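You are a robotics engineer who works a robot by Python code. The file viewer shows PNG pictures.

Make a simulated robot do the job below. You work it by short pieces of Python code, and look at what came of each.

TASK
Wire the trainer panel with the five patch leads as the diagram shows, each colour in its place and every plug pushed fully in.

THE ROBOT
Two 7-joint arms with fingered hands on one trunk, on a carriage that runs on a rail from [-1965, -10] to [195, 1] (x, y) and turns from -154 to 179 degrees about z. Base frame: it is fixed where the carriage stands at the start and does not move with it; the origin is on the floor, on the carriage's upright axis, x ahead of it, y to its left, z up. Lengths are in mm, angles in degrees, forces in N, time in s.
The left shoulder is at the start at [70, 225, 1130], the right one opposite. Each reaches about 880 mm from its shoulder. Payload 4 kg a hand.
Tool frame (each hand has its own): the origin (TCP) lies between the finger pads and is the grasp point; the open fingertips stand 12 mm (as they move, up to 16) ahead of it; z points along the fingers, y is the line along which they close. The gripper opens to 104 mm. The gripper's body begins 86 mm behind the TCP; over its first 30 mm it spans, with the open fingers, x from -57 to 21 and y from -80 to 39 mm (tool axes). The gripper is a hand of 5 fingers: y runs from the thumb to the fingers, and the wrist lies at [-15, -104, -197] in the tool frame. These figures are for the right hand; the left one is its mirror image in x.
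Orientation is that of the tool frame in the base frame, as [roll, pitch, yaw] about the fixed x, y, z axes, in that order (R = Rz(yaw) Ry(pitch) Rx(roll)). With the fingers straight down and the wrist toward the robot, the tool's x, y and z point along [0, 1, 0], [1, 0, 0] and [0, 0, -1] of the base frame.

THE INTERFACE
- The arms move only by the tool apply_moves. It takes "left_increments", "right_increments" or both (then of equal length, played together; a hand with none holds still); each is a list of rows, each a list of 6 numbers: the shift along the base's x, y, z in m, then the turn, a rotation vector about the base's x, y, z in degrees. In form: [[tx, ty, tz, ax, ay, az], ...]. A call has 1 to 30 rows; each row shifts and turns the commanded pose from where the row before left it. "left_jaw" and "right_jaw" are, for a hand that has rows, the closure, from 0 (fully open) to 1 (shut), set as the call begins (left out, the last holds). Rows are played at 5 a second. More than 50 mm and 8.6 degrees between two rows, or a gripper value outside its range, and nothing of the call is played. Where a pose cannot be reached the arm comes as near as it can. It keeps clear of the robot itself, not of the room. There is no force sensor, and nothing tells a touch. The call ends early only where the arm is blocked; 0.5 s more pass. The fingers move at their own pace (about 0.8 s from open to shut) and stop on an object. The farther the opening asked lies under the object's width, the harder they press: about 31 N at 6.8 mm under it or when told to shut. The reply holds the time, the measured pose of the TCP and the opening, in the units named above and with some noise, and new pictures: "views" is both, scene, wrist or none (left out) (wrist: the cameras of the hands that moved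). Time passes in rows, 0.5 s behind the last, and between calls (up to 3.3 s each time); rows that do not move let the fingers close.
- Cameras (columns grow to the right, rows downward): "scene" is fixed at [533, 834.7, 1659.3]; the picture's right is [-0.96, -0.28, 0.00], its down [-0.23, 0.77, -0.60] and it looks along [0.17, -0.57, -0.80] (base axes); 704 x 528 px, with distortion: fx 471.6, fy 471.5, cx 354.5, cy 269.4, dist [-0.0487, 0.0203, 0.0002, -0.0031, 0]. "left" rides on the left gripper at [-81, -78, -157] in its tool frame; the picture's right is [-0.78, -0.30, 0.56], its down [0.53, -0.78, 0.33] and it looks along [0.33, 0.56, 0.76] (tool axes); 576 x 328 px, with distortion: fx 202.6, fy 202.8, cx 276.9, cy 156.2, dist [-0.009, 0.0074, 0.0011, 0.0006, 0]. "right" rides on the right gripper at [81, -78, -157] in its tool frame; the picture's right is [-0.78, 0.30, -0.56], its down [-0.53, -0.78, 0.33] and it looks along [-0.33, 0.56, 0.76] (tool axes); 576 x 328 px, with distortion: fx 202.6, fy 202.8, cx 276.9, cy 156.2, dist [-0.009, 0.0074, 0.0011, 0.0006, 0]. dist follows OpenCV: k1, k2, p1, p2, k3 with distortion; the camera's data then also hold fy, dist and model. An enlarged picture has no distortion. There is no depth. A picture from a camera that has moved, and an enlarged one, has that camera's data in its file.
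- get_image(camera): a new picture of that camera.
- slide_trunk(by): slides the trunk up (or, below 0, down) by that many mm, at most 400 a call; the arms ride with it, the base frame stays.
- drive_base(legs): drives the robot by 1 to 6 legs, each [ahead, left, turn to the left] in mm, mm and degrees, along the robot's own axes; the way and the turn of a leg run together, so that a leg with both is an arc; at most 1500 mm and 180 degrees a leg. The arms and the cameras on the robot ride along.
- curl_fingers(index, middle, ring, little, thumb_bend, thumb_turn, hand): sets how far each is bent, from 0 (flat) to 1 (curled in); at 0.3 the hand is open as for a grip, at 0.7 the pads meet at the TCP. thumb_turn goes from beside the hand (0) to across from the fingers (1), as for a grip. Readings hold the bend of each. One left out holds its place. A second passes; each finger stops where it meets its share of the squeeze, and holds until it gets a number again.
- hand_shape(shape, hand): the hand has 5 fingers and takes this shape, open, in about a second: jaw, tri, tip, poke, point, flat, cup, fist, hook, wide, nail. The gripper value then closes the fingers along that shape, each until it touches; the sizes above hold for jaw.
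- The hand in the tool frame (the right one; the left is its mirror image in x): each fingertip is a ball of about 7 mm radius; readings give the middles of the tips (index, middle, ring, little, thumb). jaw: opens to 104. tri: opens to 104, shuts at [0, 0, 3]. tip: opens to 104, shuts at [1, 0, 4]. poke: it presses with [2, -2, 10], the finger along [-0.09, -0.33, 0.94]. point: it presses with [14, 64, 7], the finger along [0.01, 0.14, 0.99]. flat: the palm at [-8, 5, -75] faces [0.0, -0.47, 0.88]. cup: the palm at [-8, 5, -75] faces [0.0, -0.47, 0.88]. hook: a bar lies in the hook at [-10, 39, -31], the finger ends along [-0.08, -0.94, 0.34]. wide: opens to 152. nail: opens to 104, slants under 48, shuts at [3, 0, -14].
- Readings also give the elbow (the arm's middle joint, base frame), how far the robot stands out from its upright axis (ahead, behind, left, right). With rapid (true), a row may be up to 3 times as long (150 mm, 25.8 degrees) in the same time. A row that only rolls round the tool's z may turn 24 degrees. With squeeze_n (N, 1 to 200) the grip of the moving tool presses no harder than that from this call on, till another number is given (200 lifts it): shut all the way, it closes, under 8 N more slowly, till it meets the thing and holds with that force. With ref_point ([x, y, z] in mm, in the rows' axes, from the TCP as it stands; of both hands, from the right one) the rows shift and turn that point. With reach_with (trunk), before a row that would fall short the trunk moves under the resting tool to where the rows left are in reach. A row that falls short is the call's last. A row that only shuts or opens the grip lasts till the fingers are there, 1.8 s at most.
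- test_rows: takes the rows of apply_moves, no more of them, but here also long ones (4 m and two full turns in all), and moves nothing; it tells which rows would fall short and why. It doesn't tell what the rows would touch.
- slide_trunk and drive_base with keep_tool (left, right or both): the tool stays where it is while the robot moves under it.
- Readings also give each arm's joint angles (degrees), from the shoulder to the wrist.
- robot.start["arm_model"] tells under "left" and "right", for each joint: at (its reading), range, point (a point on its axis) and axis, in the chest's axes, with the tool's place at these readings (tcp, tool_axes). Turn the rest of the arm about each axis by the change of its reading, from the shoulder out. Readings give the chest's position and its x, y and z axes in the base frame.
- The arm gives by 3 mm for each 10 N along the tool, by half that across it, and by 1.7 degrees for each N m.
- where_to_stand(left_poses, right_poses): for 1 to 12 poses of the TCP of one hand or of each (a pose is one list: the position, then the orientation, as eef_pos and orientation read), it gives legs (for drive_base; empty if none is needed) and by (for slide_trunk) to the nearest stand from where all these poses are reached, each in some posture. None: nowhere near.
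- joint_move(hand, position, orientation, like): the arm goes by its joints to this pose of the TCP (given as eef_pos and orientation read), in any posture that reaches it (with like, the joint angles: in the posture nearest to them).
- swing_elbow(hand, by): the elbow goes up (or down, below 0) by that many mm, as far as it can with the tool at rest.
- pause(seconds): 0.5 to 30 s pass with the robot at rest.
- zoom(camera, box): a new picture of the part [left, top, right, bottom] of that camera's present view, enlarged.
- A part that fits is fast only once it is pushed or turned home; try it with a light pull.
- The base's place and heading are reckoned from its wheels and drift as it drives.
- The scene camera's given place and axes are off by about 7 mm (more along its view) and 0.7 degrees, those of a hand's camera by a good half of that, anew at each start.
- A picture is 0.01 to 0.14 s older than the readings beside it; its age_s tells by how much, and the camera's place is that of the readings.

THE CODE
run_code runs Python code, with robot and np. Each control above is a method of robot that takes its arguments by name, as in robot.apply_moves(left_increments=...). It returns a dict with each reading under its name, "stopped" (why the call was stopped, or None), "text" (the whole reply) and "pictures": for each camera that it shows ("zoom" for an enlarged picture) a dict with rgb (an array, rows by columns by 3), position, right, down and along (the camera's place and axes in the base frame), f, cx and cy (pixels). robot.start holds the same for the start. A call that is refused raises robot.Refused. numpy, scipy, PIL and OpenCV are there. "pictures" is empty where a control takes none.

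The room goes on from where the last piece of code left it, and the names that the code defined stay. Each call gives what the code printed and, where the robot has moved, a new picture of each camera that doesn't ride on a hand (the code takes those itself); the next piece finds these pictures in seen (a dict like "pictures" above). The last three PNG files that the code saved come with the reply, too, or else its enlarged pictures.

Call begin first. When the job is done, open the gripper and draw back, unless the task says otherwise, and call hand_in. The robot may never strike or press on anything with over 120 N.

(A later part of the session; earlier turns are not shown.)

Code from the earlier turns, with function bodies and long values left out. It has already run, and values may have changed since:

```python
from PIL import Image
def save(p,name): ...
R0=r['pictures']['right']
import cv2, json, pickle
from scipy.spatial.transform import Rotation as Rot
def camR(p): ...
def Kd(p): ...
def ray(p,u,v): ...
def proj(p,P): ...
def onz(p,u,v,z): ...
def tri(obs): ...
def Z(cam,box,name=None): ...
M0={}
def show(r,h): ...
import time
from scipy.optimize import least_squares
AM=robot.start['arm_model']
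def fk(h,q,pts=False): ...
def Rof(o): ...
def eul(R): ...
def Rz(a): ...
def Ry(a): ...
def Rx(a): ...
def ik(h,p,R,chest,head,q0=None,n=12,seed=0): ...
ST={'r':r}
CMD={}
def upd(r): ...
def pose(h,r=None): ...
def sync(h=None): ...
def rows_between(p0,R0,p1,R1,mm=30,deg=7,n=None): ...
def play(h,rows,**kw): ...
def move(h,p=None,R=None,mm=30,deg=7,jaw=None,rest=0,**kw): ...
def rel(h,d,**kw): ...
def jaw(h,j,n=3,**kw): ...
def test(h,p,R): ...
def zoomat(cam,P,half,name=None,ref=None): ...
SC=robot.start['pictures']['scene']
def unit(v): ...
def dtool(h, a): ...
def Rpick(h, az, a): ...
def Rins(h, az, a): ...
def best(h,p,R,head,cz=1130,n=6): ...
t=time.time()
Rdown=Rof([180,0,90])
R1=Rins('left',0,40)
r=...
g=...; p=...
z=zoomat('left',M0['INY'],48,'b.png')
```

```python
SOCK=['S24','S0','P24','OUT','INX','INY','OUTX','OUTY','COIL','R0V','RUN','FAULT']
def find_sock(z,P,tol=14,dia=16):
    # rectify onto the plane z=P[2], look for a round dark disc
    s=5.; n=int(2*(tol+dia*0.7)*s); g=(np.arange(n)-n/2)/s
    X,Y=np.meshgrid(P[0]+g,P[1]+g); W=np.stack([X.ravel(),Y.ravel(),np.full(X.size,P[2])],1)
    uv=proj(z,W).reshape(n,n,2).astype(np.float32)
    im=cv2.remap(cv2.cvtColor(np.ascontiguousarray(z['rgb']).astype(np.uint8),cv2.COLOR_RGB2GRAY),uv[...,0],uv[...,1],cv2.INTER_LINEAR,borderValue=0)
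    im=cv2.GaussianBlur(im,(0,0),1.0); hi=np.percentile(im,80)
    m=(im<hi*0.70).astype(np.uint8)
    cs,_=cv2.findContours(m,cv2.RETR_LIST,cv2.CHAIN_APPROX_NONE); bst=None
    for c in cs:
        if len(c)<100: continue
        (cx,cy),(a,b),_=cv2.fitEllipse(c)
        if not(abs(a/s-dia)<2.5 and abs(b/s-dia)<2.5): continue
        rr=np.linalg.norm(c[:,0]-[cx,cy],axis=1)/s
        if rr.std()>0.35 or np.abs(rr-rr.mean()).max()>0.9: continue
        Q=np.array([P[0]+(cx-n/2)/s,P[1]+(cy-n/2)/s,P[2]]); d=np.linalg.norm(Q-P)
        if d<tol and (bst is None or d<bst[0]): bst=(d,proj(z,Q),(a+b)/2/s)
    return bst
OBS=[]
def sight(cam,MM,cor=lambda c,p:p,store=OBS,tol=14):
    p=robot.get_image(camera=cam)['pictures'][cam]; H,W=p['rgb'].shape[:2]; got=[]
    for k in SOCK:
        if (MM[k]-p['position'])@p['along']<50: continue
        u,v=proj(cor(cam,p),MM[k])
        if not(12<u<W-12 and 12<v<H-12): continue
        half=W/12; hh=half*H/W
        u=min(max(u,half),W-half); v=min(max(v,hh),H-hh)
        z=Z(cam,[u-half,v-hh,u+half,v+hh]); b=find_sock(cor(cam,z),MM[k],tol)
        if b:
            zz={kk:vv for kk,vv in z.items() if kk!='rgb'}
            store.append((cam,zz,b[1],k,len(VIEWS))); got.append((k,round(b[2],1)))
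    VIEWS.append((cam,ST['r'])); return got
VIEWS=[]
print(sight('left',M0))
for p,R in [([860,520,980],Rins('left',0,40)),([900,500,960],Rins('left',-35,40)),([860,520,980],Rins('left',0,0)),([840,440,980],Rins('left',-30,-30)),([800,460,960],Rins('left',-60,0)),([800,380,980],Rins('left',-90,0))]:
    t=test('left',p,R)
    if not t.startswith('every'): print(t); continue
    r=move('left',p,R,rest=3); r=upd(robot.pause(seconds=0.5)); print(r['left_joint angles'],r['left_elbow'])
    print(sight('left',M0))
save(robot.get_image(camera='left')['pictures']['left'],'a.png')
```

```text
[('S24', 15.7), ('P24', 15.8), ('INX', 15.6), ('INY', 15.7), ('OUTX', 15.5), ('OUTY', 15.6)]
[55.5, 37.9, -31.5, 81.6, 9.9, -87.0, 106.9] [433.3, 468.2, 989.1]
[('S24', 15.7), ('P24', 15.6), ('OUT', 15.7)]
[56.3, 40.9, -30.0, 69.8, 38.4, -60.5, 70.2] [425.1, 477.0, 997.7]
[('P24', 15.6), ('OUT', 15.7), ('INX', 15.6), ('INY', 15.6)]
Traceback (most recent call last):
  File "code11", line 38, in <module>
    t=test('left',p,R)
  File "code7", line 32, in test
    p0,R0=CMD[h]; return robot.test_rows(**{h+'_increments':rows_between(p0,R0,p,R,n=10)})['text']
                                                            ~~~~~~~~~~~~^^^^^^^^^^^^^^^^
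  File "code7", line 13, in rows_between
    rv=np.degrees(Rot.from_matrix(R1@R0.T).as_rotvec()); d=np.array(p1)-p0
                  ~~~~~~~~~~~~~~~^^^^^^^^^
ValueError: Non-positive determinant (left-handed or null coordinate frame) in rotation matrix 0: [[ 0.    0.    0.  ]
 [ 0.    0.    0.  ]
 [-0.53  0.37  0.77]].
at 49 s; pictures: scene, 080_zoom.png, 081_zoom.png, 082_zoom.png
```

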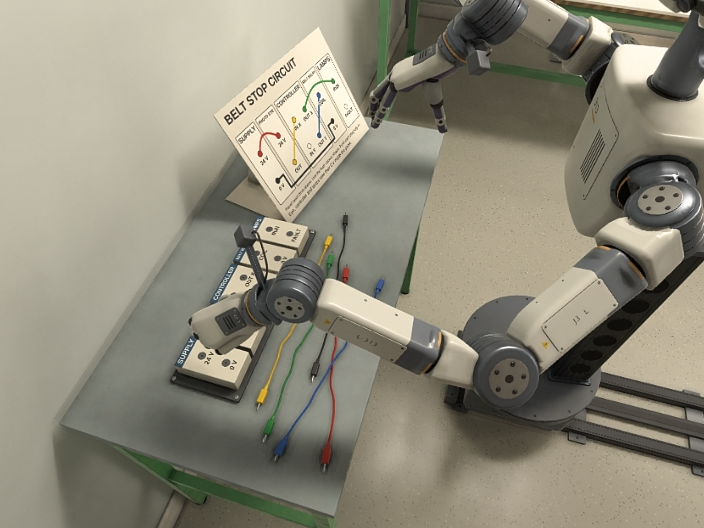

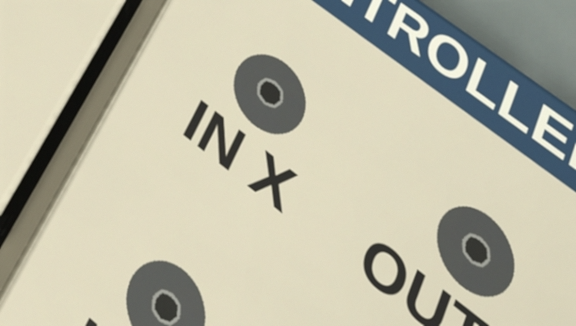

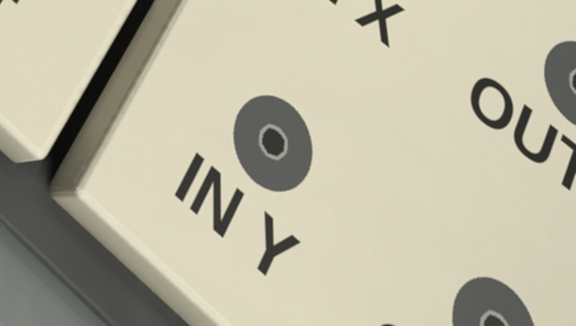

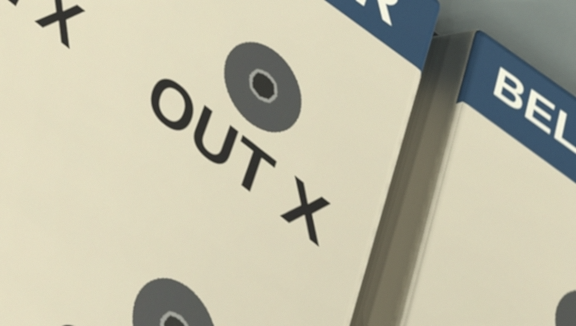

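```python
for p,R in [([860,520,980],Rins('left',-30,0.01)),([840,440,980],Rins('left',-60,0.01)),([800,380,980],Rins('left',-90,0.01)),([790,330,980],Rins('left',-90,25)),([800,420,980],Rins('left',90,-30)),([840,320,990],Rins('left',-30,40))]:
    print(R.T.round(2).tolist())
    t=test('left',p,R)
    if not t.startswith('every'): print(t); continue
    r=move('left',p,R,rest=3); r=upd(robot.pause(seconds=0.5)); print(r['left_joint angles'],r['left_elbow'])
    print(sight('left',M0))
save(robot.get_image(camera='left')['pictures']['left'],'a.png')
```

```text
[[-0.87, 0.5, -0.0], [0.5, 0.87, 0.0], [0.0, -0.0, -1.0]]
[76.4, 32.4, -46.7, 54.7, 25.5, -92.0, 57.5] [490.1, 441.5, 1072.4]
[('S24', 15.6), ('S0', 15.6), ('P24', 15.5), ('OUT', 15.6), ('INX', 15.5), ('INY', 15.5), ('OUTX', 15.4)]
[[-0.5, 0.87, -0.0], [0.87, 0.5, -0.0], [0.0, -0.0, -1.0]]
[69.9, 39.1, -45.2, 76.3, 39.1, -88.5, 41.8] [455.0, 471.7, 1046.6]
[('S24', 15.5), ('P24', 15.5), ('OUT', 15.5), ('INX', 15.5), ('INY', 15.5), ('OUTX', 15.4), ('OUTY', 15.4), ('COIL', 15.3), ('R0V', 15.3)]
[[-0.0, 1.0, -0.0], [1.0, 0.0, 0.0], [0.0, -0.0, -1.0]]
[64.3, 44.6, -41.3, 89.4, 55.1, -83.7, 20.9] [426.0, 493.5, 1031.9]
[('INX', 15.6), ('INY', 15.6), ('OUTX', 15.5), ('OUTY', 15.5), ('COIL', 15.4), ('R0V', 15.5), ('RUN', 15.4), ('FAULT', 15.5)]
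[[-0.0, 0.91, -0.42], [1.0, 0.0, -0.0], [0.0, -0.42, -0.91]]
[56.3, 44.9, -32.3, 89.2, 71.5, -76.3, 27.0] [408.0, 491.9, 1002.2]
[('COIL', 15.5), ('R0V', 15.5), ('RUN', 15.4), ('FAULT', 15.5)]
[[0.0, 0.87, 0.5], [1.0, -0.0, 0.0], [0.0, 0.5, -0.87]]
  off target left [-3.  -0.3  0.2] 0.2 | clock: 60.0
[69.3, 44.3, -54.7, 94.3, 33.9, -89.9, 16.7] [438.1, 491.5, 1049.8]
[('S24', 15.5), ('S0', 15.8), ('P24', 15.4), ('OUT', 15.6), ('INX', 15.4), ('INY', 15.4), ('OUTX', 15.3), ('OUTY', 15.3), ('COIL', 15.2), ('R0V', 15.3)]
[[-0.66, 0.38, -0.64], [0.5, 0.87, 0.0], [0.56, -0.32, -0.77]]
[50.5, 32.4, -32.3, 102.6, 18.8, -88.6, 96.3] [435.9, 437.0, 955.9]
[('OUTX', 15.5), ('COIL', 15.4), ('R0V', 15.5), ('RUN', 15.4), ('FAULT', 15.5)]
at 64 s; pictures: scene, a.png
```

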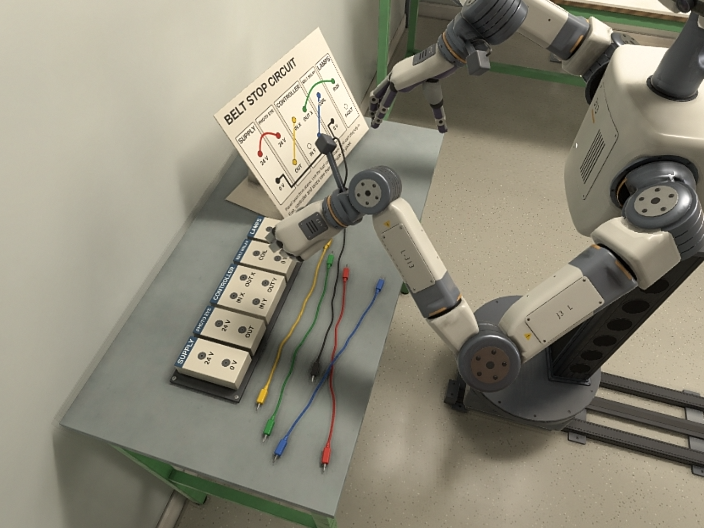

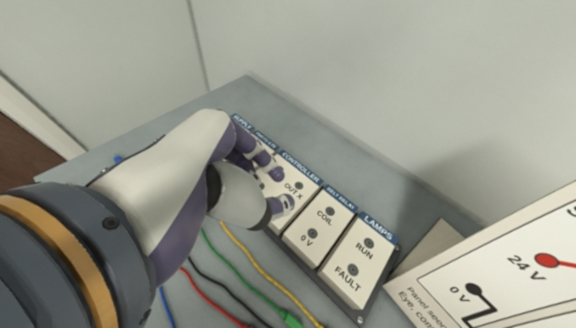

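```python
r=move('left',[700,640,1020],Rins('left',-40,20),rest=3); show(r,'left')
print(sight('scene',M0)); print(sight('right',M0))
COR={c:np.zeros(6) for c in ('left','right','scene')}
def cor(cam,p,C=None):
    c=(C or COR)[cam]; R=camR(p); q=dict(p); R2=R@Rot.from_rotvec(np.radians(c[3:])).as_matrix()
    q['position']=np.array(p['position'])+R@c[:3]; q['right'],q['down'],q['along']=R2.T; return q
def bundle(OBS,M,verbose=True):
    cams=['left','right','scene']
    pre=[(cam,camR(z),np.array(z['position']),np.array([(uv[0]-z['cx'])/z['f'],(uv[1]-z['cy'])/z['f'],1]),SOCK.index(k),vi) for cam,z,uv,k,vi in OBS]
    def f(x):
        C={c:x[6*i:6*i+6] for i,c in enumerate(cams)}; RR={c:Rot.from_rotvec(np.radians(C[c][3:])).as_matrix() for c in cams}
        P=x[18:].reshape(-1,3); res=[]
        for cam,R,o,n,k,vi in pre:
            Q=(P[k]-(o+R@C[cam][:3]))@(R@RR[cam]); res+=list((Q[:2]-n[:2]*Q[2])/0.3)
        for c in cams: res+=list(C[c][:3]/(8 if c=='scene' else 4))+list(C[c][3:]/(0.7 if c=='scene' else 0.4))
        res+=list((P[:,2]-P[:,2].mean())/0.3)
        return np.array(res)
    x0=np.r_[np.concatenate([COR[c] for c in cams]),np.array([M[k] for k in SOCK]).ravel()]
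    s=least_squares(f,x0,loss='soft_l1')
    for i,c in enumerate(cams): COR[c]=s.x[6*i:6*i+6]
    MM={k:s.x[18:].reshape(-1,3)[i] for i,k in enumerate(SOCK)}
    e=s.fun[:2*len(pre)].reshape(-1,2)*0.3
    if verbose:
        print(COR)
        for k in SOCK: print(k,MM[k])
        for vi in sorted(set(p[5] for p in pre)):
            m=[p[5]==vi for p in pre]; print(vi,VIEWS[vi][0],sum(m),e[m].mean(0),e[m].std(0))
    return MM
M=bundle(OBS,M0)
```

```text
None t 67.4 left pos [698.6, 639.2, 1020.8] ori [-179.9, 20.3, 140.2] w 12.2 tip bend [0.64, 0.93, 0.95, 0.96, 0.65, 1.0]
   tips [[-1.3, 14.3, 4.2], [9.1, -4.7, -46.8], [24.3, -6.5, -56.4], [36.4, -7.7, -61.9], [-0.1, -14.9, 3.7]] q [44.7, 67.5, -14.2, 84.6, 56.5, -79.8, 47.4]
[('S24', 15.9), ('S0', 16.0), ('P24', 15.9), ('OUT', 16.0), ('INX', 16.0), ('INY', 15.9), ('OUTX', 15.9), ('OUTY', 15.9), ('COIL', 15.9), ('R0V', 15.9), ('RUN', 16.0), ('FAULT', 15.9)]
[('S24', 15.7), ('S0', 15.8), ('P24', 15.7), ('OUT', 15.8), ('INX', 15.7), ('INY', 15.7), ('OUTX', 15.7), ('OUTY', 15.7), ('COIL', 15.6), ('R0V', 15.7), ('RUN', 15.6), ('FAULT', 15.6)]
{'left': array([-0.75,  3.89, -2.03, -0.48,  0.07, -0.39]), 'right': array([-3.94, -2.27,  1.76,  0.03,  0.06,  0.06]), 'scene': array([-3.53, -3.26, 13.41, -0.01, -0.43, -0.28])}
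S24 [932.24 529.49 842.36]
S0 [882.24 529.3  842.35]
P24 [932.72 456.45 842.37]
OUT [882.72 456.17 842.29]
INX [933.14 388.35 842.39]
INY [883.07 388.06 842.3 ]
OUTX [933.36 340.18 842.45]
OUTY [883.32 339.95 842.41]
COIL [933.91 272.2  842.32]
R0V [883.87 271.86 842.28]
RUN [934.5 198.9 842.3]
FAULT [884.44 198.53 842.27]
0 left 6 [0.73 0.27] [0.08 0.15]
1 left 3 [-0.53 -0.  ] [0.05 0.13]
2 left 4 [0.29 0.97] [0.09 0.08]
3 left 7 [-0.13 -0.08] [0.06 0.1 ]
4 left 9 [-0.29 -0.19] [0.37 0.11]
5 left 8 [-0.07  0.23] [0.07 0.05]
6 left 4 [ 0.57 -1.37] [0.11 0.05]
7 left 10 [ 0.12 -0.01] [0.08 0.05]
8 left 5 [-0.6  -0.13] [0.07 0.08]
9 scene 12 [ 0. -0.] [0.05 0.04]
10 right 12 [-0. -0.] [0.06 0.03]
at 67 s; pictures: scene, 197_zoom.png, 198_zoom.png, 199_zoom.png
```

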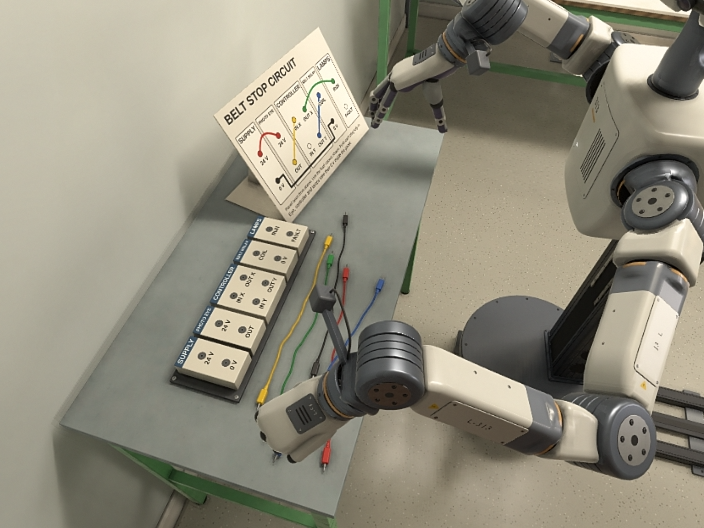

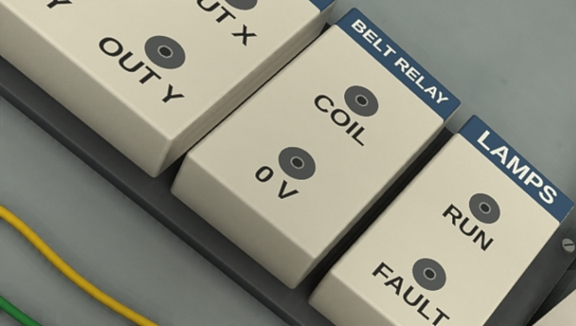

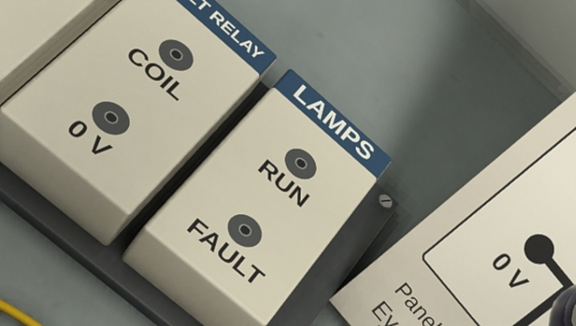

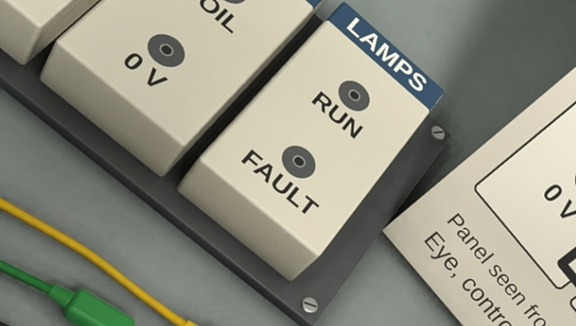

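```python
def cam(c): return cor(c,robot.get_image(camera=c)['pictures'][c])
SCc=cor('scene',SC)
def look(c,P,mm=None,name=None,half=None):
    p=SCc if c=='scene' else cam(c)
    H,W=p['rgb'].shape[:2]
    if half is None:
        half=W/12 if mm is None else max(W/12,p['f']*mm/((np.array(P)-p['position'])@p['along']))
    z=cor(c,zoomat(c,P,min(half,W/2-1),None,p))
    if name: save(z,name)
    return z
r=move('left',[720,520,960],Rins('left',-60,10),rest=3); show(r,'left')
z1=look('scene',[735,640,808],name='a.png')
z2=look('left',[735,475,808],name='b.png')
z3=look('right',[735,475,808],name='c.png')
```

```text
None t 69.1 left pos [718.3, 519.1, 960.5] ori [-179.9, 10.1, 120.3] w 12.2 tip bend [0.64, 0.93, 0.95, 0.96, 0.65, 1.0]
   tips [[-1.3, 14.3, 4.2], [9.1, -4.7, -46.8], [24.3, -6.5, -56.4], [36.4, -7.7, -61.9], [-0.1, -14.9, 3.7]] q [42.8, 61.3, -21.8, 97.1, 53.6, -81.3, 41.6]
at 69 s; pictures: scene, a.png, b.png, c.png
```

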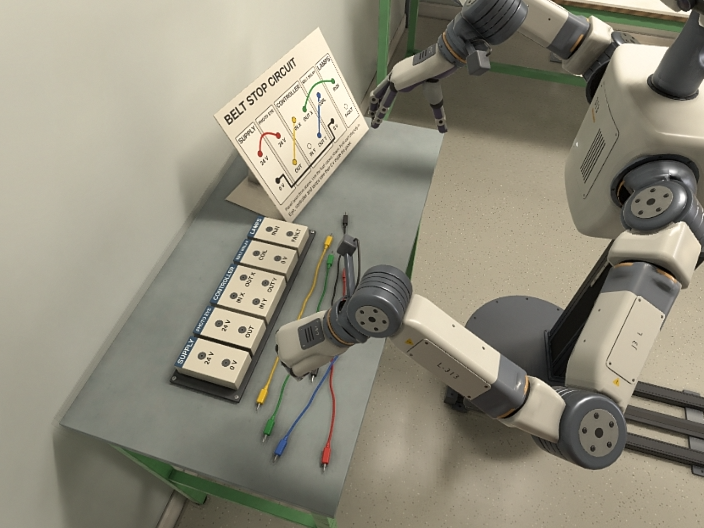

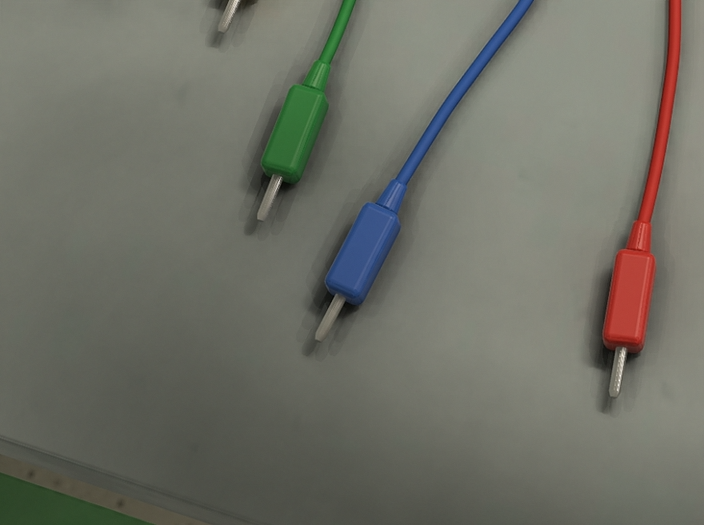

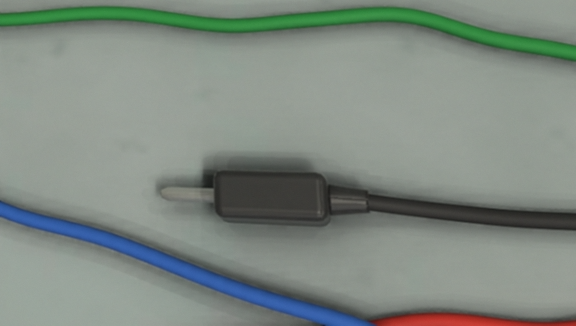

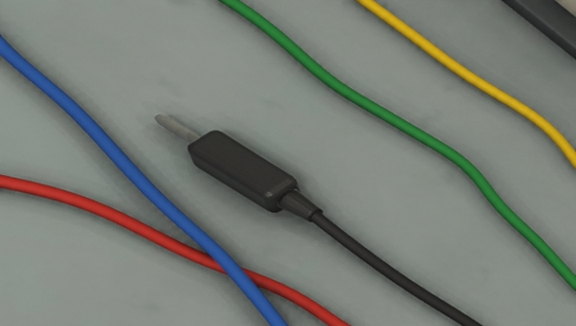

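```python
z4=look('scene',[735,475,808])
from PIL import ImageDraw
tip,e=tri([(z2,160,192),(z3,156,117)]); print(tip,e)
end,e=tri([(z2,368,203),(z3,318,216)]); print(end,e)
print(np.linalg.norm(tip-end), proj(z4,tip),proj(z4,end))
for uv in [(215,195),(330,200),(272,172),(272,224)]: print(onz(z2,*uv,tip[2]), onz(z2,*uv,tip[2]+5))
PL=dict(pin=16.,body=32.,rel=10.,w=13.)
def plug_pts(C,Rp):
    # Rp columns: side1, side2, pin direction; C = body centre
    b=PL['body']/2;w=PL['w']/2; segs=[]
    cs=[(w,w),(w,-w),(-w,-w),(-w,w)]
    for i,(x,y) in enumerate(cs):
        x2,y2=cs[(i+1)%4]
        segs+=[((x,y,-b),(x,y,b)),((x,y,b),(x2,y2,b)),((x,y,-b),(x2,y2,-b))]
    segs+=[((0,0,b),(0,0,b+PL['pin'])),((0,0,-b),(0,0,-b-PL['rel']))]
    return np.array(segs,float)@Rp.T+C
def Rflat(d):
    d=unit(d); x=unit(np.cross([0,0,1.],d)); return np.array([x,np.cross(d,x),d]).T
def overlay(z,segs=None,pts=None,name=None,k=1.5,col=(255,0,255),crop=None):
    im=Image.fromarray(np.asarray(z['rgb']).astype(np.uint8)); im=im.resize((int(im.width*k),int(im.height*k)),Image.BICUBIC); d=ImageDraw.Draw(im)
    T=lambda P:(proj(z,P)+0.5)*k-0.5
    for s in ([] if segs is None else segs):
        a,b=T(s); d.line([*a,*b],fill=col,width=1)
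    for P in ([] if pts is None else pts):
        a=T(P); d.line([a[0]-5,a[1],a[0]+5,a[1]],fill=(0,255,255)); d.line([a[0],a[1]-5,a[0],a[1]+5],fill=(0,255,255))
    if name: im.save(name)
    return im
d=unit(tip-end); C=tip-d*32
for z,n in ((z2,'a'),(z3,'b'),(z4,'c')): overlay(z,plug_pts(C,Rflat(d)),name=n+'.png')
```

```text
[724.09 506.52 805.07] [0.5, 0.5]
[728.1  456.25 805.8 ] [0.2, 0.2]
50.43690324558337 [350.51 361.85] [390.9  219.53]
[725.52 492.43 805.07] [724.7  491.54 810.07]
[727.68 465.   805.07] [726.83 464.53 810.07]
[732.91 478.93 805.07] [731.98 478.25 810.07]
[720.16 478.21 805.07] [719.43 477.54 810.07]
at 69 s; pictures: a.png, b.png, c.png
```

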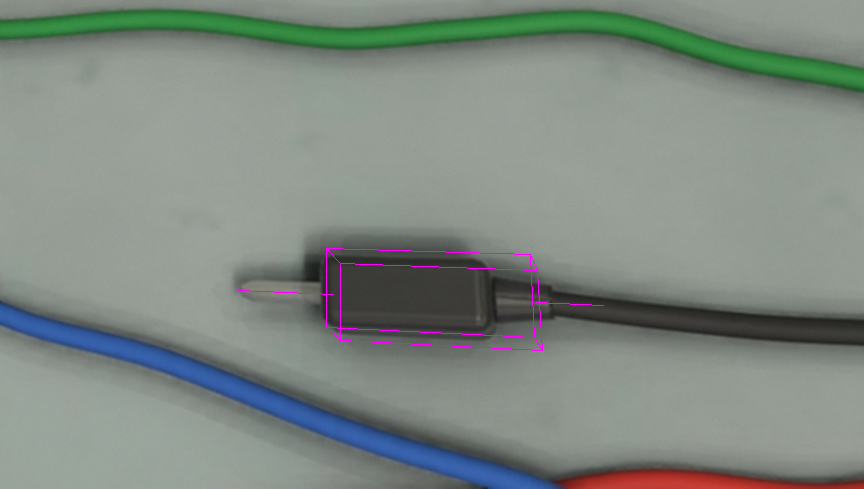

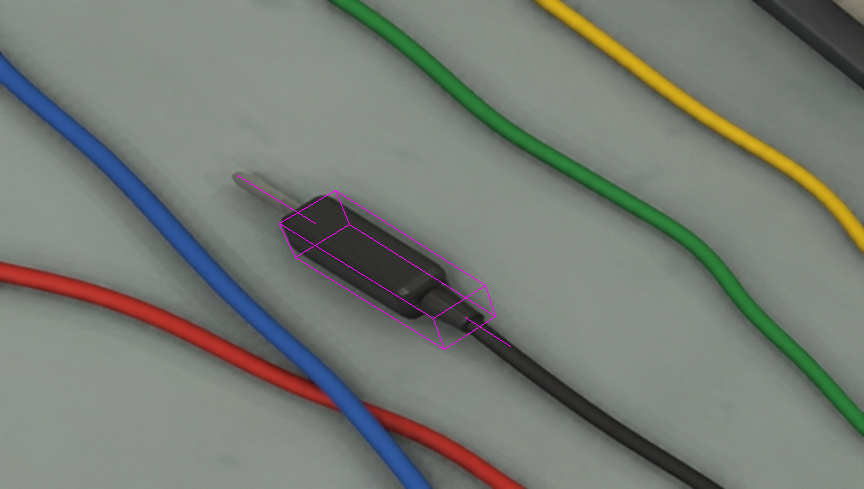

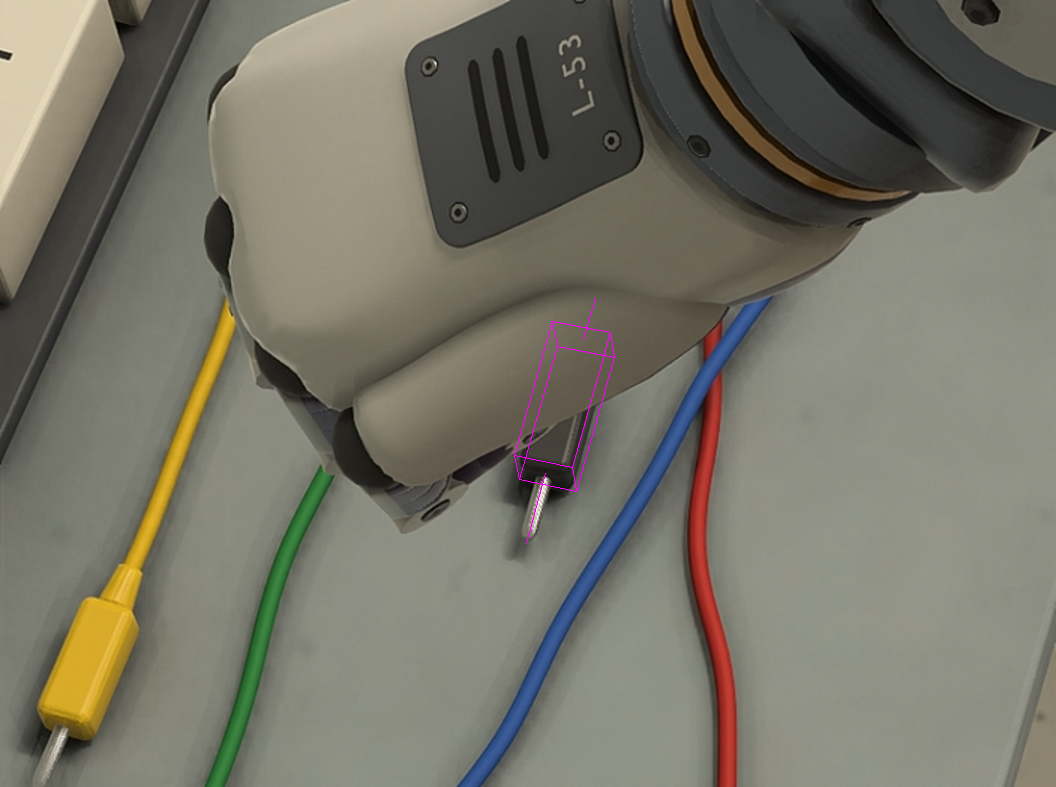

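```python
PL=dict(pin=15.,body=26.,rel=10.,w=11.5)
R0c=cor('right',R0)
print('stand',tri([(SCc,213,113),(R0c,313,7)]),tri([(SCc,319,27),(R0c,398,115)]),tri([(SCc,292,222),(R0c,243,88)]),onz(SCc,369,130,800))
r=move('left',[640,520,1100],Rins('left',-60,10),rest=1)
def top(z,x0,x1,y0,y1,zz=805.7,s=4,name=None,grid=10):
    # plan view: image up=+x, left=+y
    xs=np.arange(x1,x0,-1/s); ys=np.arange(y1,y0,-1/s); Y,X=np.meshgrid(ys,xs)
    W=np.stack([X.ravel(),Y.ravel(),np.full(X.size,zz)],1)
    Q=(W-z['position'])@camR(z)
    if 'dist' in z: uv=proj(z,W)
    else: uv=np.stack([Q[:,0]/Q[:,2]*z['f']+z['cx'],Q[:,1]/Q[:,2]*z['f']+z['cy']],1)
    uv=uv.reshape(*X.shape,2).astype(np.float32)
    im=Image.fromarray(cv2.remap(np.ascontiguousarray(z['rgb']).astype(np.uint8),uv[...,0],uv[...,1],cv2.INTER_CUBIC)); d=ImageDraw.Draw(im)
    for x in range(int(np.ceil(x0/grid)*grid),int(x1)+1,grid):
        d.text((0,(x1-x)*s-5),str(x),fill=(255,255,255))
        for y in range(int(np.ceil(y0/grid)*grid),int(y1)+1,grid):
            u,v=(y1-y)*s,(x1-x)*s; d.ellipse([u-1,v-1,u+1,v+1],fill=(255,255,255))
    for y in range(int(np.ceil(y0/grid)*grid),int(y1)+1,grid): d.text(((y1-y)*s-8,0),str(y),fill=(255,255,255))
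    if name: im.save(name)
    return im
za=look('scene',[735,610,806],half=70); top(za,630,840,520,690,name='a.png')
zb=look('scene',[735,200,806],half=75); top(zb,630,840,60,300,name='b.png')
```

```text
stand (array([1061.63,  111.05, 1066.29]), [1.0, 1.0]) (array([ 969.8 , -286.5 , 1069.38]), [2.2, 2.2]) (array([905.23, 139.17, 811.38]), [0.9, 0.9]) [ 828.84 -269.95  800.  ]
at 71 s; pictures: scene, a.png, b.png
```

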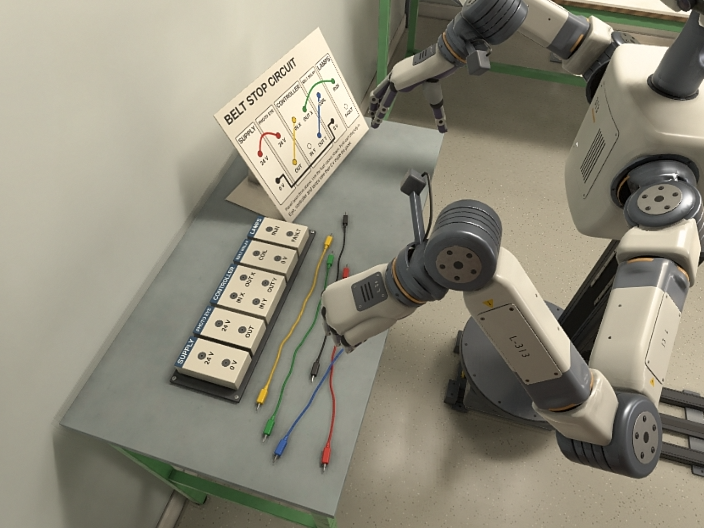

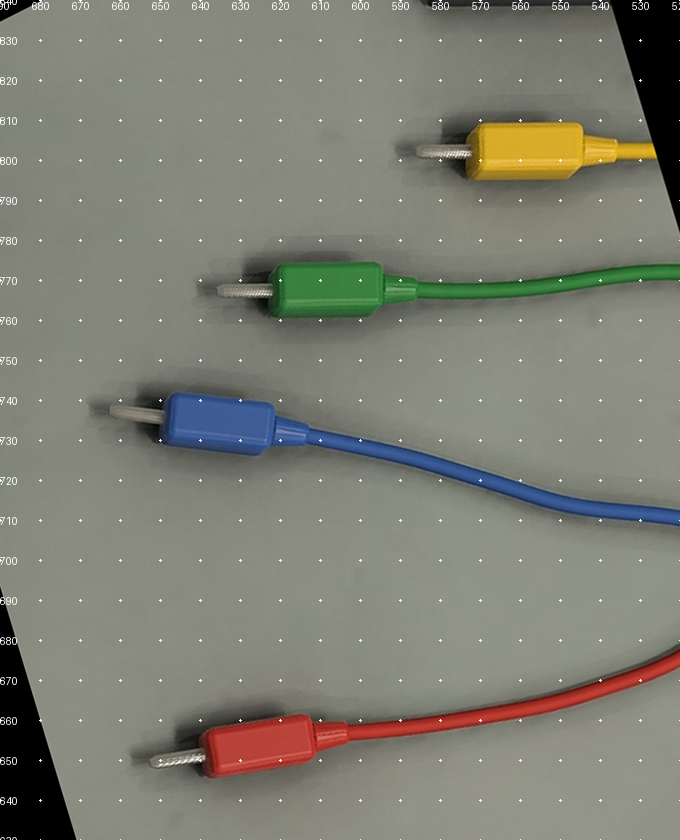

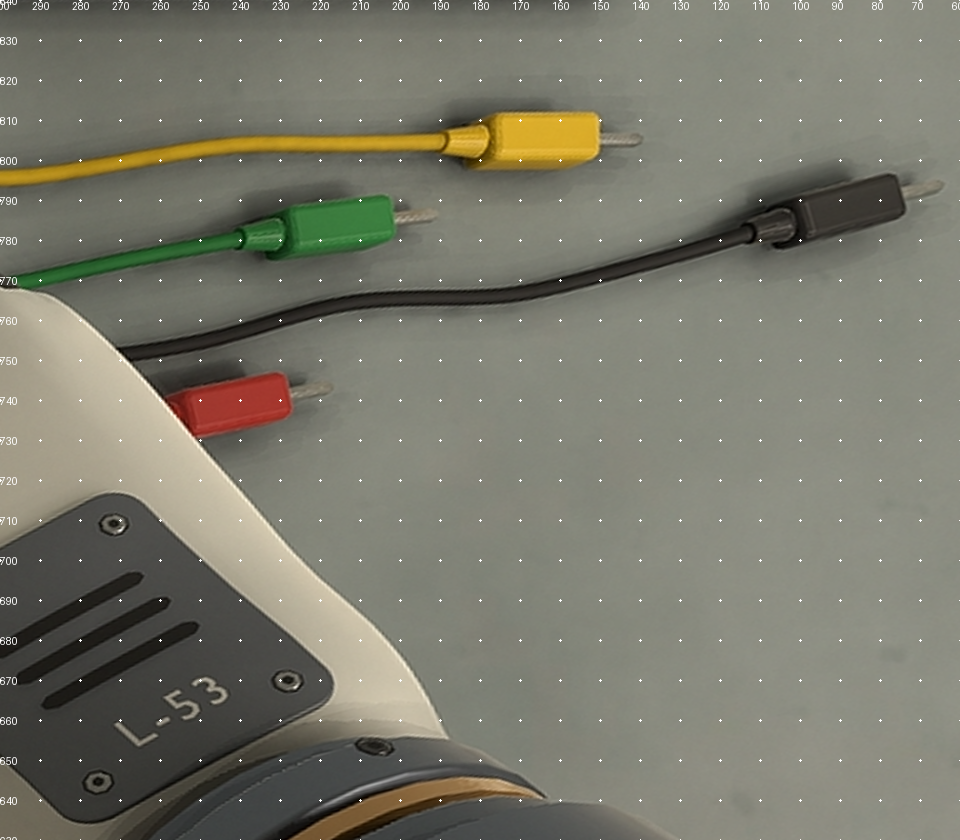

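```python
CH=np.array(ST['r']['chest position']); CA=np.array(ST['r']['chest axes']).T
def fkw(h,q):
    p,R,P=fk(h,q,True); return CA@p+CH,CA@R,P@CA.T+CH
HS=np.array([[0,0,-8,22],[-15,5,-55,52],[-15,-25,-100,48],[-15,-65,-145,42],[-15,-104,-197,55],[81,-78,-157,28],[45,-78,-160,18]],float)
def hand_sph(h,p,R):
    S=HS.copy()
    if h=='left': S[:,0]*=-1
    S[:,:3]=S[:,:3]@R.T+p; return S
def arm_sph(h,q):
    p,R,P=fkw(h,q); S=list(hand_sph(h,p,R))
    for t in np.linspace(0.2,1,5): S.append(np.r_[P[5]+(P[3]-P[5])*t,50 if t<1 else 62])
    for t in np.linspace(0.25,0.75,3): S.append(np.r_[P[3]+(P[1]-P[3])*t,55])
    return np.array(S)
SQ=np.array([[905,141,805],[1062,111,1068],[970,-288,1070],[815,-258,805]],float)
SP=np.array([SQ[0]+(SQ[1]-SQ[0])*a+(SQ[3]-SQ[0])*b for a in np.linspace(0,1,16) for b in np.linspace(0,1,22)])
def dbox(S,lo,hi): return np.linalg.norm(np.maximum(np.maximum(np.array(lo)-S[:,:3],S[:,:3]-np.array(hi)),0),axis=1)-S[:,3]
def clear_env(S):
    return np.array([dbox(S,[598,-320,700],[1130,720,800]),dbox(S,[838,160,800],[975,570,843]),(np.linalg.norm(S[:,None,:3]-SP[None],axis=2).min(1)-S[:,3]),1130-S[:,0]-S[:,3]])
def clear_two(A,B): return (np.linalg.norm(A[:,None,:3]-B[None,:,:3],axis=2)-A[:,None,3]-B[None,:,3])
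CAMR=np.array([[-0.7768,0.2969,-0.5554],[-0.5346,-0.777,0.3324],[-0.3329,0.5552,0.7622]]).T
def plan_obs(c,T,others,q0=None,n=10,seed=0,wq=0.02):
    rg=np.array(AM['right']['range']); mid=rg.mean(1); half=(rg[:,1]-rg[:,0])/2; rs=np.random.RandomState(seed); out=[]
    def f(q):
        p,R,P=fkw('right',q); o=p+R@np.array([81,-78,-157.]); Q=(np.array(T)-o)@(R@CAMR); Q=Q/np.linalg.norm(Q)
        S=arm_sph('right',q); want=unit([-0.55,0.05,1])
        res=[(o-c)/10, [max(0,np.degrees(np.arccos(np.clip(Q@want,-1,1)))-14)/2], np.maximum(0,30-clear_env(S)).ravel()/4, np.maximum(0,np.abs(q-mid)-(half-20))/3]
        if others is not None: res.append(np.maximum(0,40-clear_two(S,others).min(1))/4)
        res.append(np.maximum(0,230+S[7:12,3]-np.linalg.norm(S[7:12,:2]-CH[:2],axis=1))/10)
        if q0 is not None: res.append((q-q0)*wq)
        return np.concatenate(res)
    for i in range(n):
        s=np.clip(q0,rg[:,0]+1,rg[:,1]-1) if (q0 is not None and i==0) else mid+half*rs.uniform(-.7,.7,7)
        r=least_squares(f,s,bounds=(rg[:,0],rg[:,1]),max_nfev=50); p,R,P=fkw('right',r.x)
        out.append((r.cost,r.x,p,R,p+R@np.array([81,-78,-157.]),P[3]))
    return sorted(out,key=lambda o:o[0])
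HEAD=7.9
def ikl(p,R,q0=None):
    o=ik('left',p,R,CH,HEAD,q0=np.array(ST['r']['left_joint angles']) if q0 is None else q0)
    return o[0][1] if o else None
ql=ikl(M['OUTX']+[0,0,40],Rins('left',-15,40)); print(ql)
OL=arm_sph('left',ql)
for o in plan_obs(np.array([800,120,910.]),M['OUTX'],OL,n=14)[:6]: print(round(o[0],1),o[1].round(),o[2].round(),np.round(eul(o[3])),'z',o[3][:,2],'cam',o[4].round(),'elb',o[5].round())
```

```text
[ 51.  18. -36.  72.  -1. -75. 107.]
0.0 [ 57.   3. -49.  49. -18.  17.  26.] [964. 207. 963.] [113.  34. 138.] z [ 0.78  0.53 -0.33] cam [800. 120. 910.] elb [ 579. -171.  957.]
0.0 [ 58.   3. -50.  50. -30.  13.  36.] [967. 206. 955.] [118.  37. 138.] z [ 0.79  0.48 -0.38] cam [800. 120. 910.] elb [ 580. -172.  959.]
0.0 [ 61.   6. -61.  49.  10.  14.   8.] [966. 206. 959.] [115.  34. 138.] z [ 0.79  0.51 -0.35] cam [800. 120. 910.] elb [ 591. -185.  976.]
0.0 [  56.   -3.  -37.   47.   91.  -20. -100.] [969. 212. 927.] [130.  38. 146.] z [ 0.75  0.42 -0.51] cam [800. 120. 910.] elb [ 571. -142.  953.]
0.0 [ 63.   6. -63.  51. -11.   9.  22.] [963. 213. 954.] [121.  43. 141.] z [ 0.81  0.44 -0.38] cam [800. 120. 910.] elb [ 595. -184.  985.]
0.0 [ 66.   6. -68.  50. -17.   8.  32.] [964. 216. 945.] [126.  45. 145.] z [ 0.8   0.42 -0.42] cam [800. 120. 910.] elb [ 601. -184.  997.]
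at 71 s; pictures: none, as the robot has not moved
```

```python
def fine(h,p=None,R=None,tol=0.4,it=3,**kw):
    r=move(h,p,R,rest=2,**kw); p,R=CMD[h]
    for i in range(it):
        pm,Rm=pose(h); d=p-pm; rv=np.degrees(Rot.from_matrix(R@Rm.T).as_rotvec())
        if np.linalg.norm(d)<tol and np.linalg.norm(rv)<0.35: break
        if np.linalg.norm(d)>6 or np.linalg.norm(rv)>3: print('large residual, not corrected',d,rv); break
        r=play(h,[list(map(float,np.r_[d/1000,rv]))]+[[0]*6]*2)
    return r
def err(h='left'):
    pm,Rm=pose(h); return pm-CMD[h][0], np.degrees(Rot.from_matrix(Rm@CMD[h][1].T).as_rotvec())
def tips(h='left'):
    pm,Rm=pose(h); t=np.array(ST['r'][h+'_fingertips']); return t[[0,4]]@Rm.T+pm
FT=np.array([-0.5,-0.3,3.6])
def pick_pose(tip,end,a,back=3.,h='left',zc=807.2):
    tip=np.r_[tip[:2],zc]; end=np.r_[end[:2],zc]; d=unit(tip-end); az=np.degrees(np.arctan2(d[1],d[0]))
    C=(tip+end)/2-d*2.5; R=Rpick(h,az,a); return C-d*back-R@FT,R
pp,Rp=pick_pose(np.array([767.5,635.75]),np.array([767.75,585.75]),40)
print(pp,eul(Rp)); q=ikl(pp,Rp); print(q, clear_env(arm_sph('left',q)).min(0))
print(test('left',pp+[0,0,120],Rp))
r=move('left',pp+[0,0,120],Rp,jaw=0.77)
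r=fine('left',pp+[0,0,35]); show(r,'left'); print(err(),r['left_elbow'],tips())
z1=look('scene',pp+[0,0,10],name='a.png'); z2=look('left',pp+[0,0,10],mm=70,name='b.png'); z3=look('right',pp+[0,0,10],name='c.png')
```

```text
[767.96 602.82 809.9 ] [180.0, -50.0, 90.2864765102771]
[ 36.  48. -37.  82.   3. -62.   5.] [ -6.47   4.86  37.56  72.33  92.52  19.71  59.47  97.98 111.35 145.7  192.27 233.33 289.29 339.58 390.73]
every row is in reach
left fingertips at the last pose, as now bent (base frame): [[781.0, 605.0, 927.0], [763.0, 573.0, 967.0], [760.0, 575.0, 985.0], [759.0, 579.0, 998.0], [752.0, 605.0, 928.0]]
None t 76.6 left pos [768.9, 602.2, 847.1] ori [179.7, -49.9, 90.1] w 21.2 tip bend [0.6, 0.93, 0.95, 0.96, 0.62, 1.0]
   tips [[-0.1, 19.2, 3.7], [9.1, -4.7, -46.8], [24.3, -6.5, -56.4], [36.4, -7.7, -61.9], [0.8, -20.2, 2.7]] q [45.8, 54.3, -49.4, 85.2, 10.7, -63.9, 9.9]
(array([ 0.94, -0.62,  2.2 ]), array([-0.1 , -0.19, -0.42])) [347.7, 519.0, 991.6] [[788.11 604.92 844.71]
 [748.71 604.83 845.9 ]]
at 77 s; pictures: scene, a.png, b.png, c.png
```

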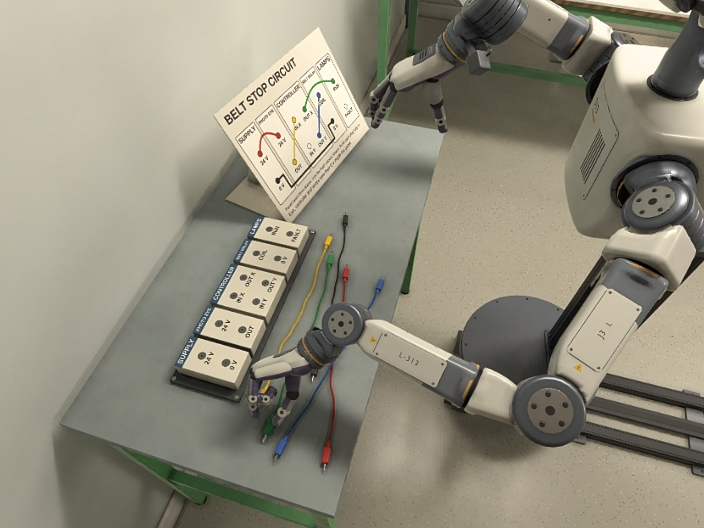

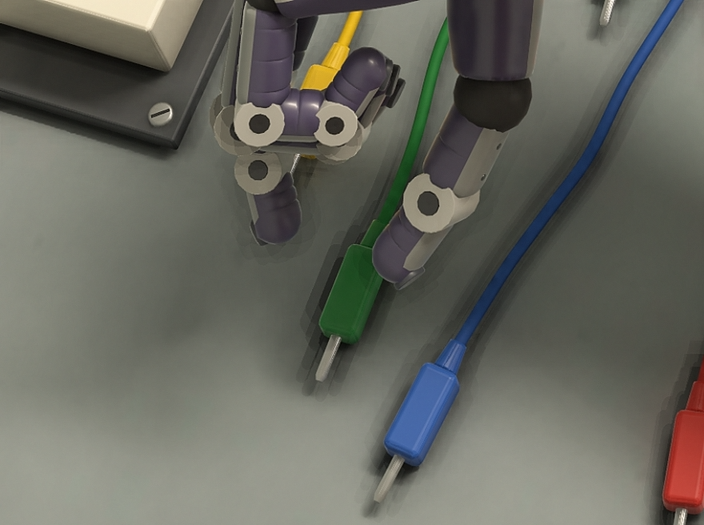

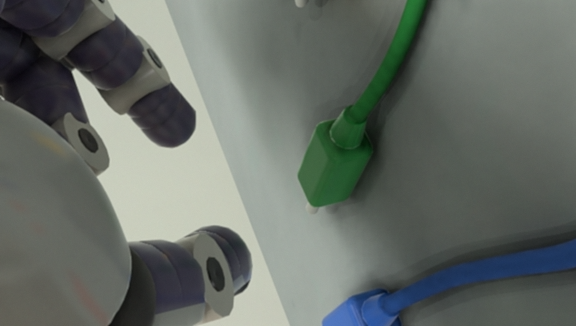

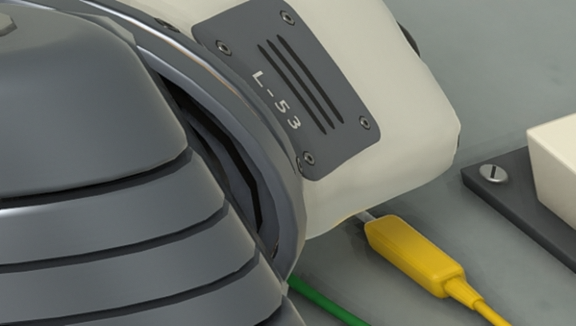

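```python
for i in range(4):
    r=upd(robot.pause(seconds=0.5)); print(err(),r['chest position'])
for d in ([0,0,-2],[0,0,-2],[0,0,2],[1,0,0],[-1,0,0],[0,1,0],[0,-1,0]):
    p0=pose('left')[0]; r=play('left',[[d[0]/1000,d[1]/1000,d[2]/1000,0,0,0]]); p1=pose('left')[0]; r=upd(robot.pause(seconds=1)); p2=pose('left')[0]
    print(d,p1-p0,p2-p0,err()[0],r['chest position'])
overlay(z2,plug_pts(np.array([767.6,607.7,805.7]),Rflat([0,1,0])),tips(),name='a.png')
```

```text
(array([ 0.84, -0.62,  2.  ]), array([-0.1 , -0.13, -0.34])) [187.8, 0.7, 1129.7]
(array([ 0.84, -0.62,  1.9 ]), array([-0.1 , -0.13, -0.44])) [187.8, 0.7, 1129.7]
(array([ 0.84, -0.62,  2.  ]), array([-0.1 , -0.13, -0.44])) [187.8, 0.7, 1129.7]
(array([ 0.94, -0.62,  2.  ]), array([-0.1 , -0.13, -0.44])) [187.8, 0.7, 1129.7]
[0, 0, -2] [ 0.5  0.3 -2.2] [ 0.5  0.2 -2.3] [ 1.44 -0.42 -0.3 ] [187.8, 0.7, 1129.7]
[0, 0, -2] [ 0.3  0.1 -2.8] [ 0.4  0.1 -2.9] [ 1.84 -0.32 -3.2 ] [187.8, 0.7, 1129.7]
[0, 0, 2] [-1.  -0.9  2.2] [-1.  -0.9  2.2] [ 0.84 -1.22 -1.  ] [187.8, 0.7, 1129.7]
[1, 0, 0] [-0.1  0.  -0.1] [ 0.   0.  -0.1] [ 0.84 -1.22 -1.1 ] [187.8, 0.7, 1129.7]
[-1, 0, 0] [0. 0. 0.] [0. 0. 0.] [ 0.84 -1.22 -1.1 ] [187.8, 0.7, 1129.7]
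[0, 1, 0] [-0.3  1.6  0. ] [-0.4  1.7 -0.1] [ 0.44  0.48 -1.2 ] [187.8, 0.7, 1129.7]
[0, -1, 0] [0.1 0.  0.1] [0.1 0.  0.1] [ 0.54  0.48 -1.1 ] [187.8, 0.7, 1129.7]
at 88 s; pictures: scene, a.png
```

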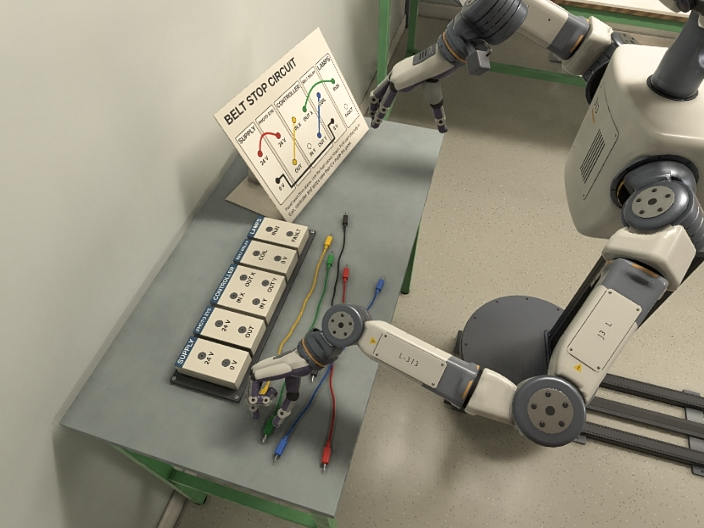

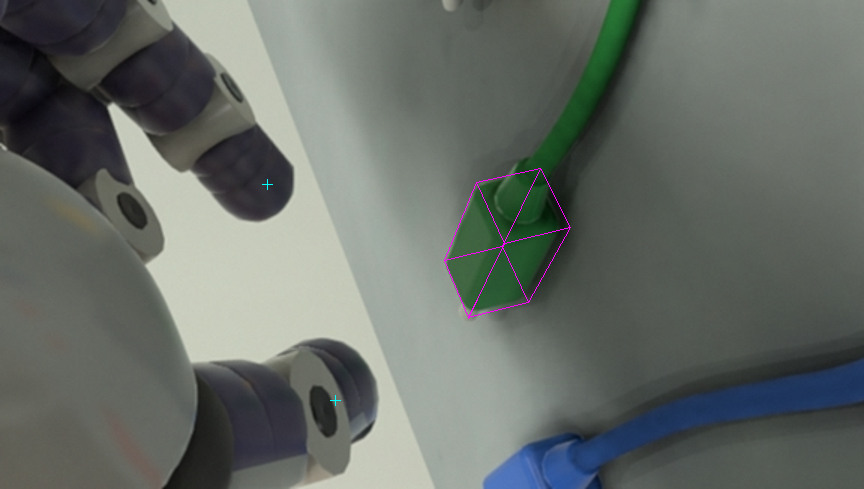

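```python
r=move('left',pp+[0,0,12],mm=8,rest=1); print(pose('left')[0],err()[0])
for dz in (6,3,1.5,0,-1.5):
    r=move('left',pp+[0,0,dz],rest=1); print(dz,pose('left')[0],err(),tips().ravel())
z1=look('scene',pp,name='a.png'); z2=look('left',pp,name='b.png')
```

```text
[768.4 603.1 821.9] [0.44 0.28 0.  ]
6 [768.1 602.5 815.2] (array([ 0.14, -0.32, -0.7 ]), array([-0.1 , -0.13, -0.44])) [787.31 605.21 812.78 747.91 605.13 814.03]
3 [766.6 602.8 811.3] (array([-1.36, -0.02, -1.6 ]), array([-0.1 , -0.13, -0.44])) [785.81 605.51 808.88 746.41 605.43 810.13]
1.5 [768.4 601.6 811.7] (array([ 0.44, -1.22,  0.3 ]), array([-0.1 , -0.13, -0.34])) [787.61 604.35 809.28 748.2  604.2  810.53]
0 [767.7 601.6 810.9] (array([-0.26, -1.22,  1.  ]), array([-0.1 , -0.13, -0.34])) [786.91 604.35 808.48 748.21 604.29 809.52]
  off target left [ 1.24 -2.52  2.1 ] 0.7 | clock: 92.7
-1.5 [769.2 600.3 810.5] (array([ 1.24, -2.52,  2.1 ]), array([ 0.1 , -0.26, -0.59])) [787.72 601.79 808.74 749.72 603.08 809.09]
at 93 s; pictures: scene, a.png, b.png
```

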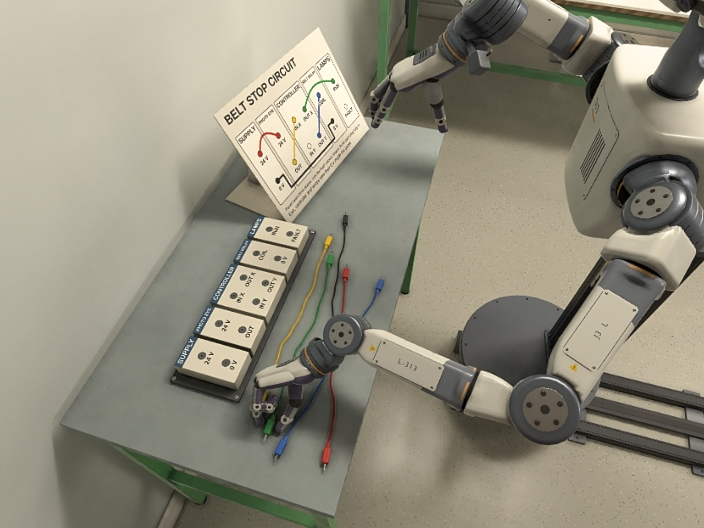

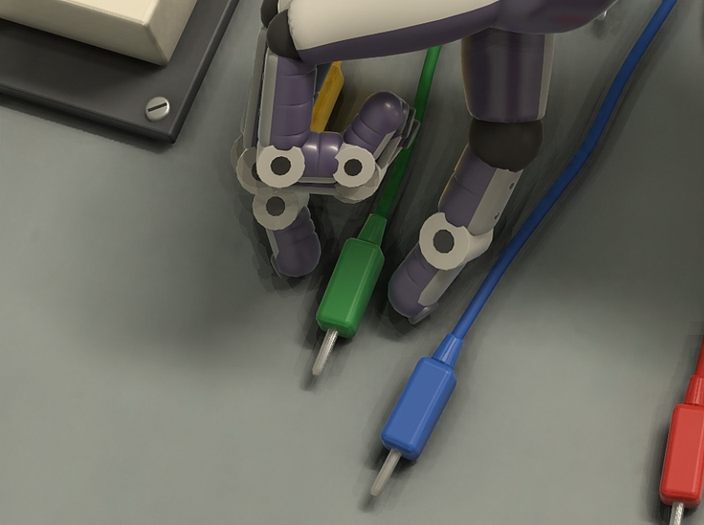

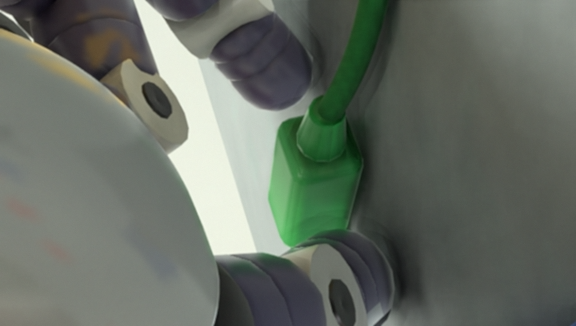

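```python
r=move('left',pp+[0,0.5,0.3],rest=1); print(pose('left')[0],tips().ravel())
r=jaw('left',1.0,n=5,squeeze_n=6); show(r,'left'); print(tips().ravel())
z2=look('left',pp,name='a.png')
r=jaw('left',1.0,n=5,squeeze_n=22); show(r,'left'); print(tips().ravel())
z1=look('scene',pp,name='b.png'); z2=look('left',pp,name='c.png')
```

```text
[769.1 602.4 810.7] [786.02 605.66 808.51 753.21 604.09 809.78]
None t 94.9 left pos [769.2, 602.5, 810.7] ori [179.6, -49.9, 90.1] w 15.4 tip bend [0.66, 0.97, 0.99, 1.0, 0.65, 1.0]
   tips [[-0.9, 13.2, 3.1], [7.6, -4.2, -53.6], [25.7, -6.8, -61.7], [36.8, -8.2, -67.1], [-0.5, -12.1, 2.9]] q [43.1, 52.5, -49.8, 81.8, 7.4, -60.5, 12.7]
[782.42 604.24 808.07 757.12 604.44 808.4 ]
None t 96.0 left pos [769.3, 602.6, 810.9] ori [179.5, -49.9, 90.2] w 14.0 tip bend [0.67, 1.0, 1.0, 1.0, 0.66, 1.0]
   tips [[-1.2, 12.3, 3.5], [8.1, -2.3, -57.8], [25.1, -4.9, -65.1], [36.9, -4.2, -71.6], [-0.1, -10.2, 2.3]] q [43.1, 52.4, -49.8, 81.8, 7.3, -60.5, 12.7]
[781.62 604.47 807.8  759.11 604.33 809.28]
at 96 s; pictures: scene, a.png, b.png, c.png
```

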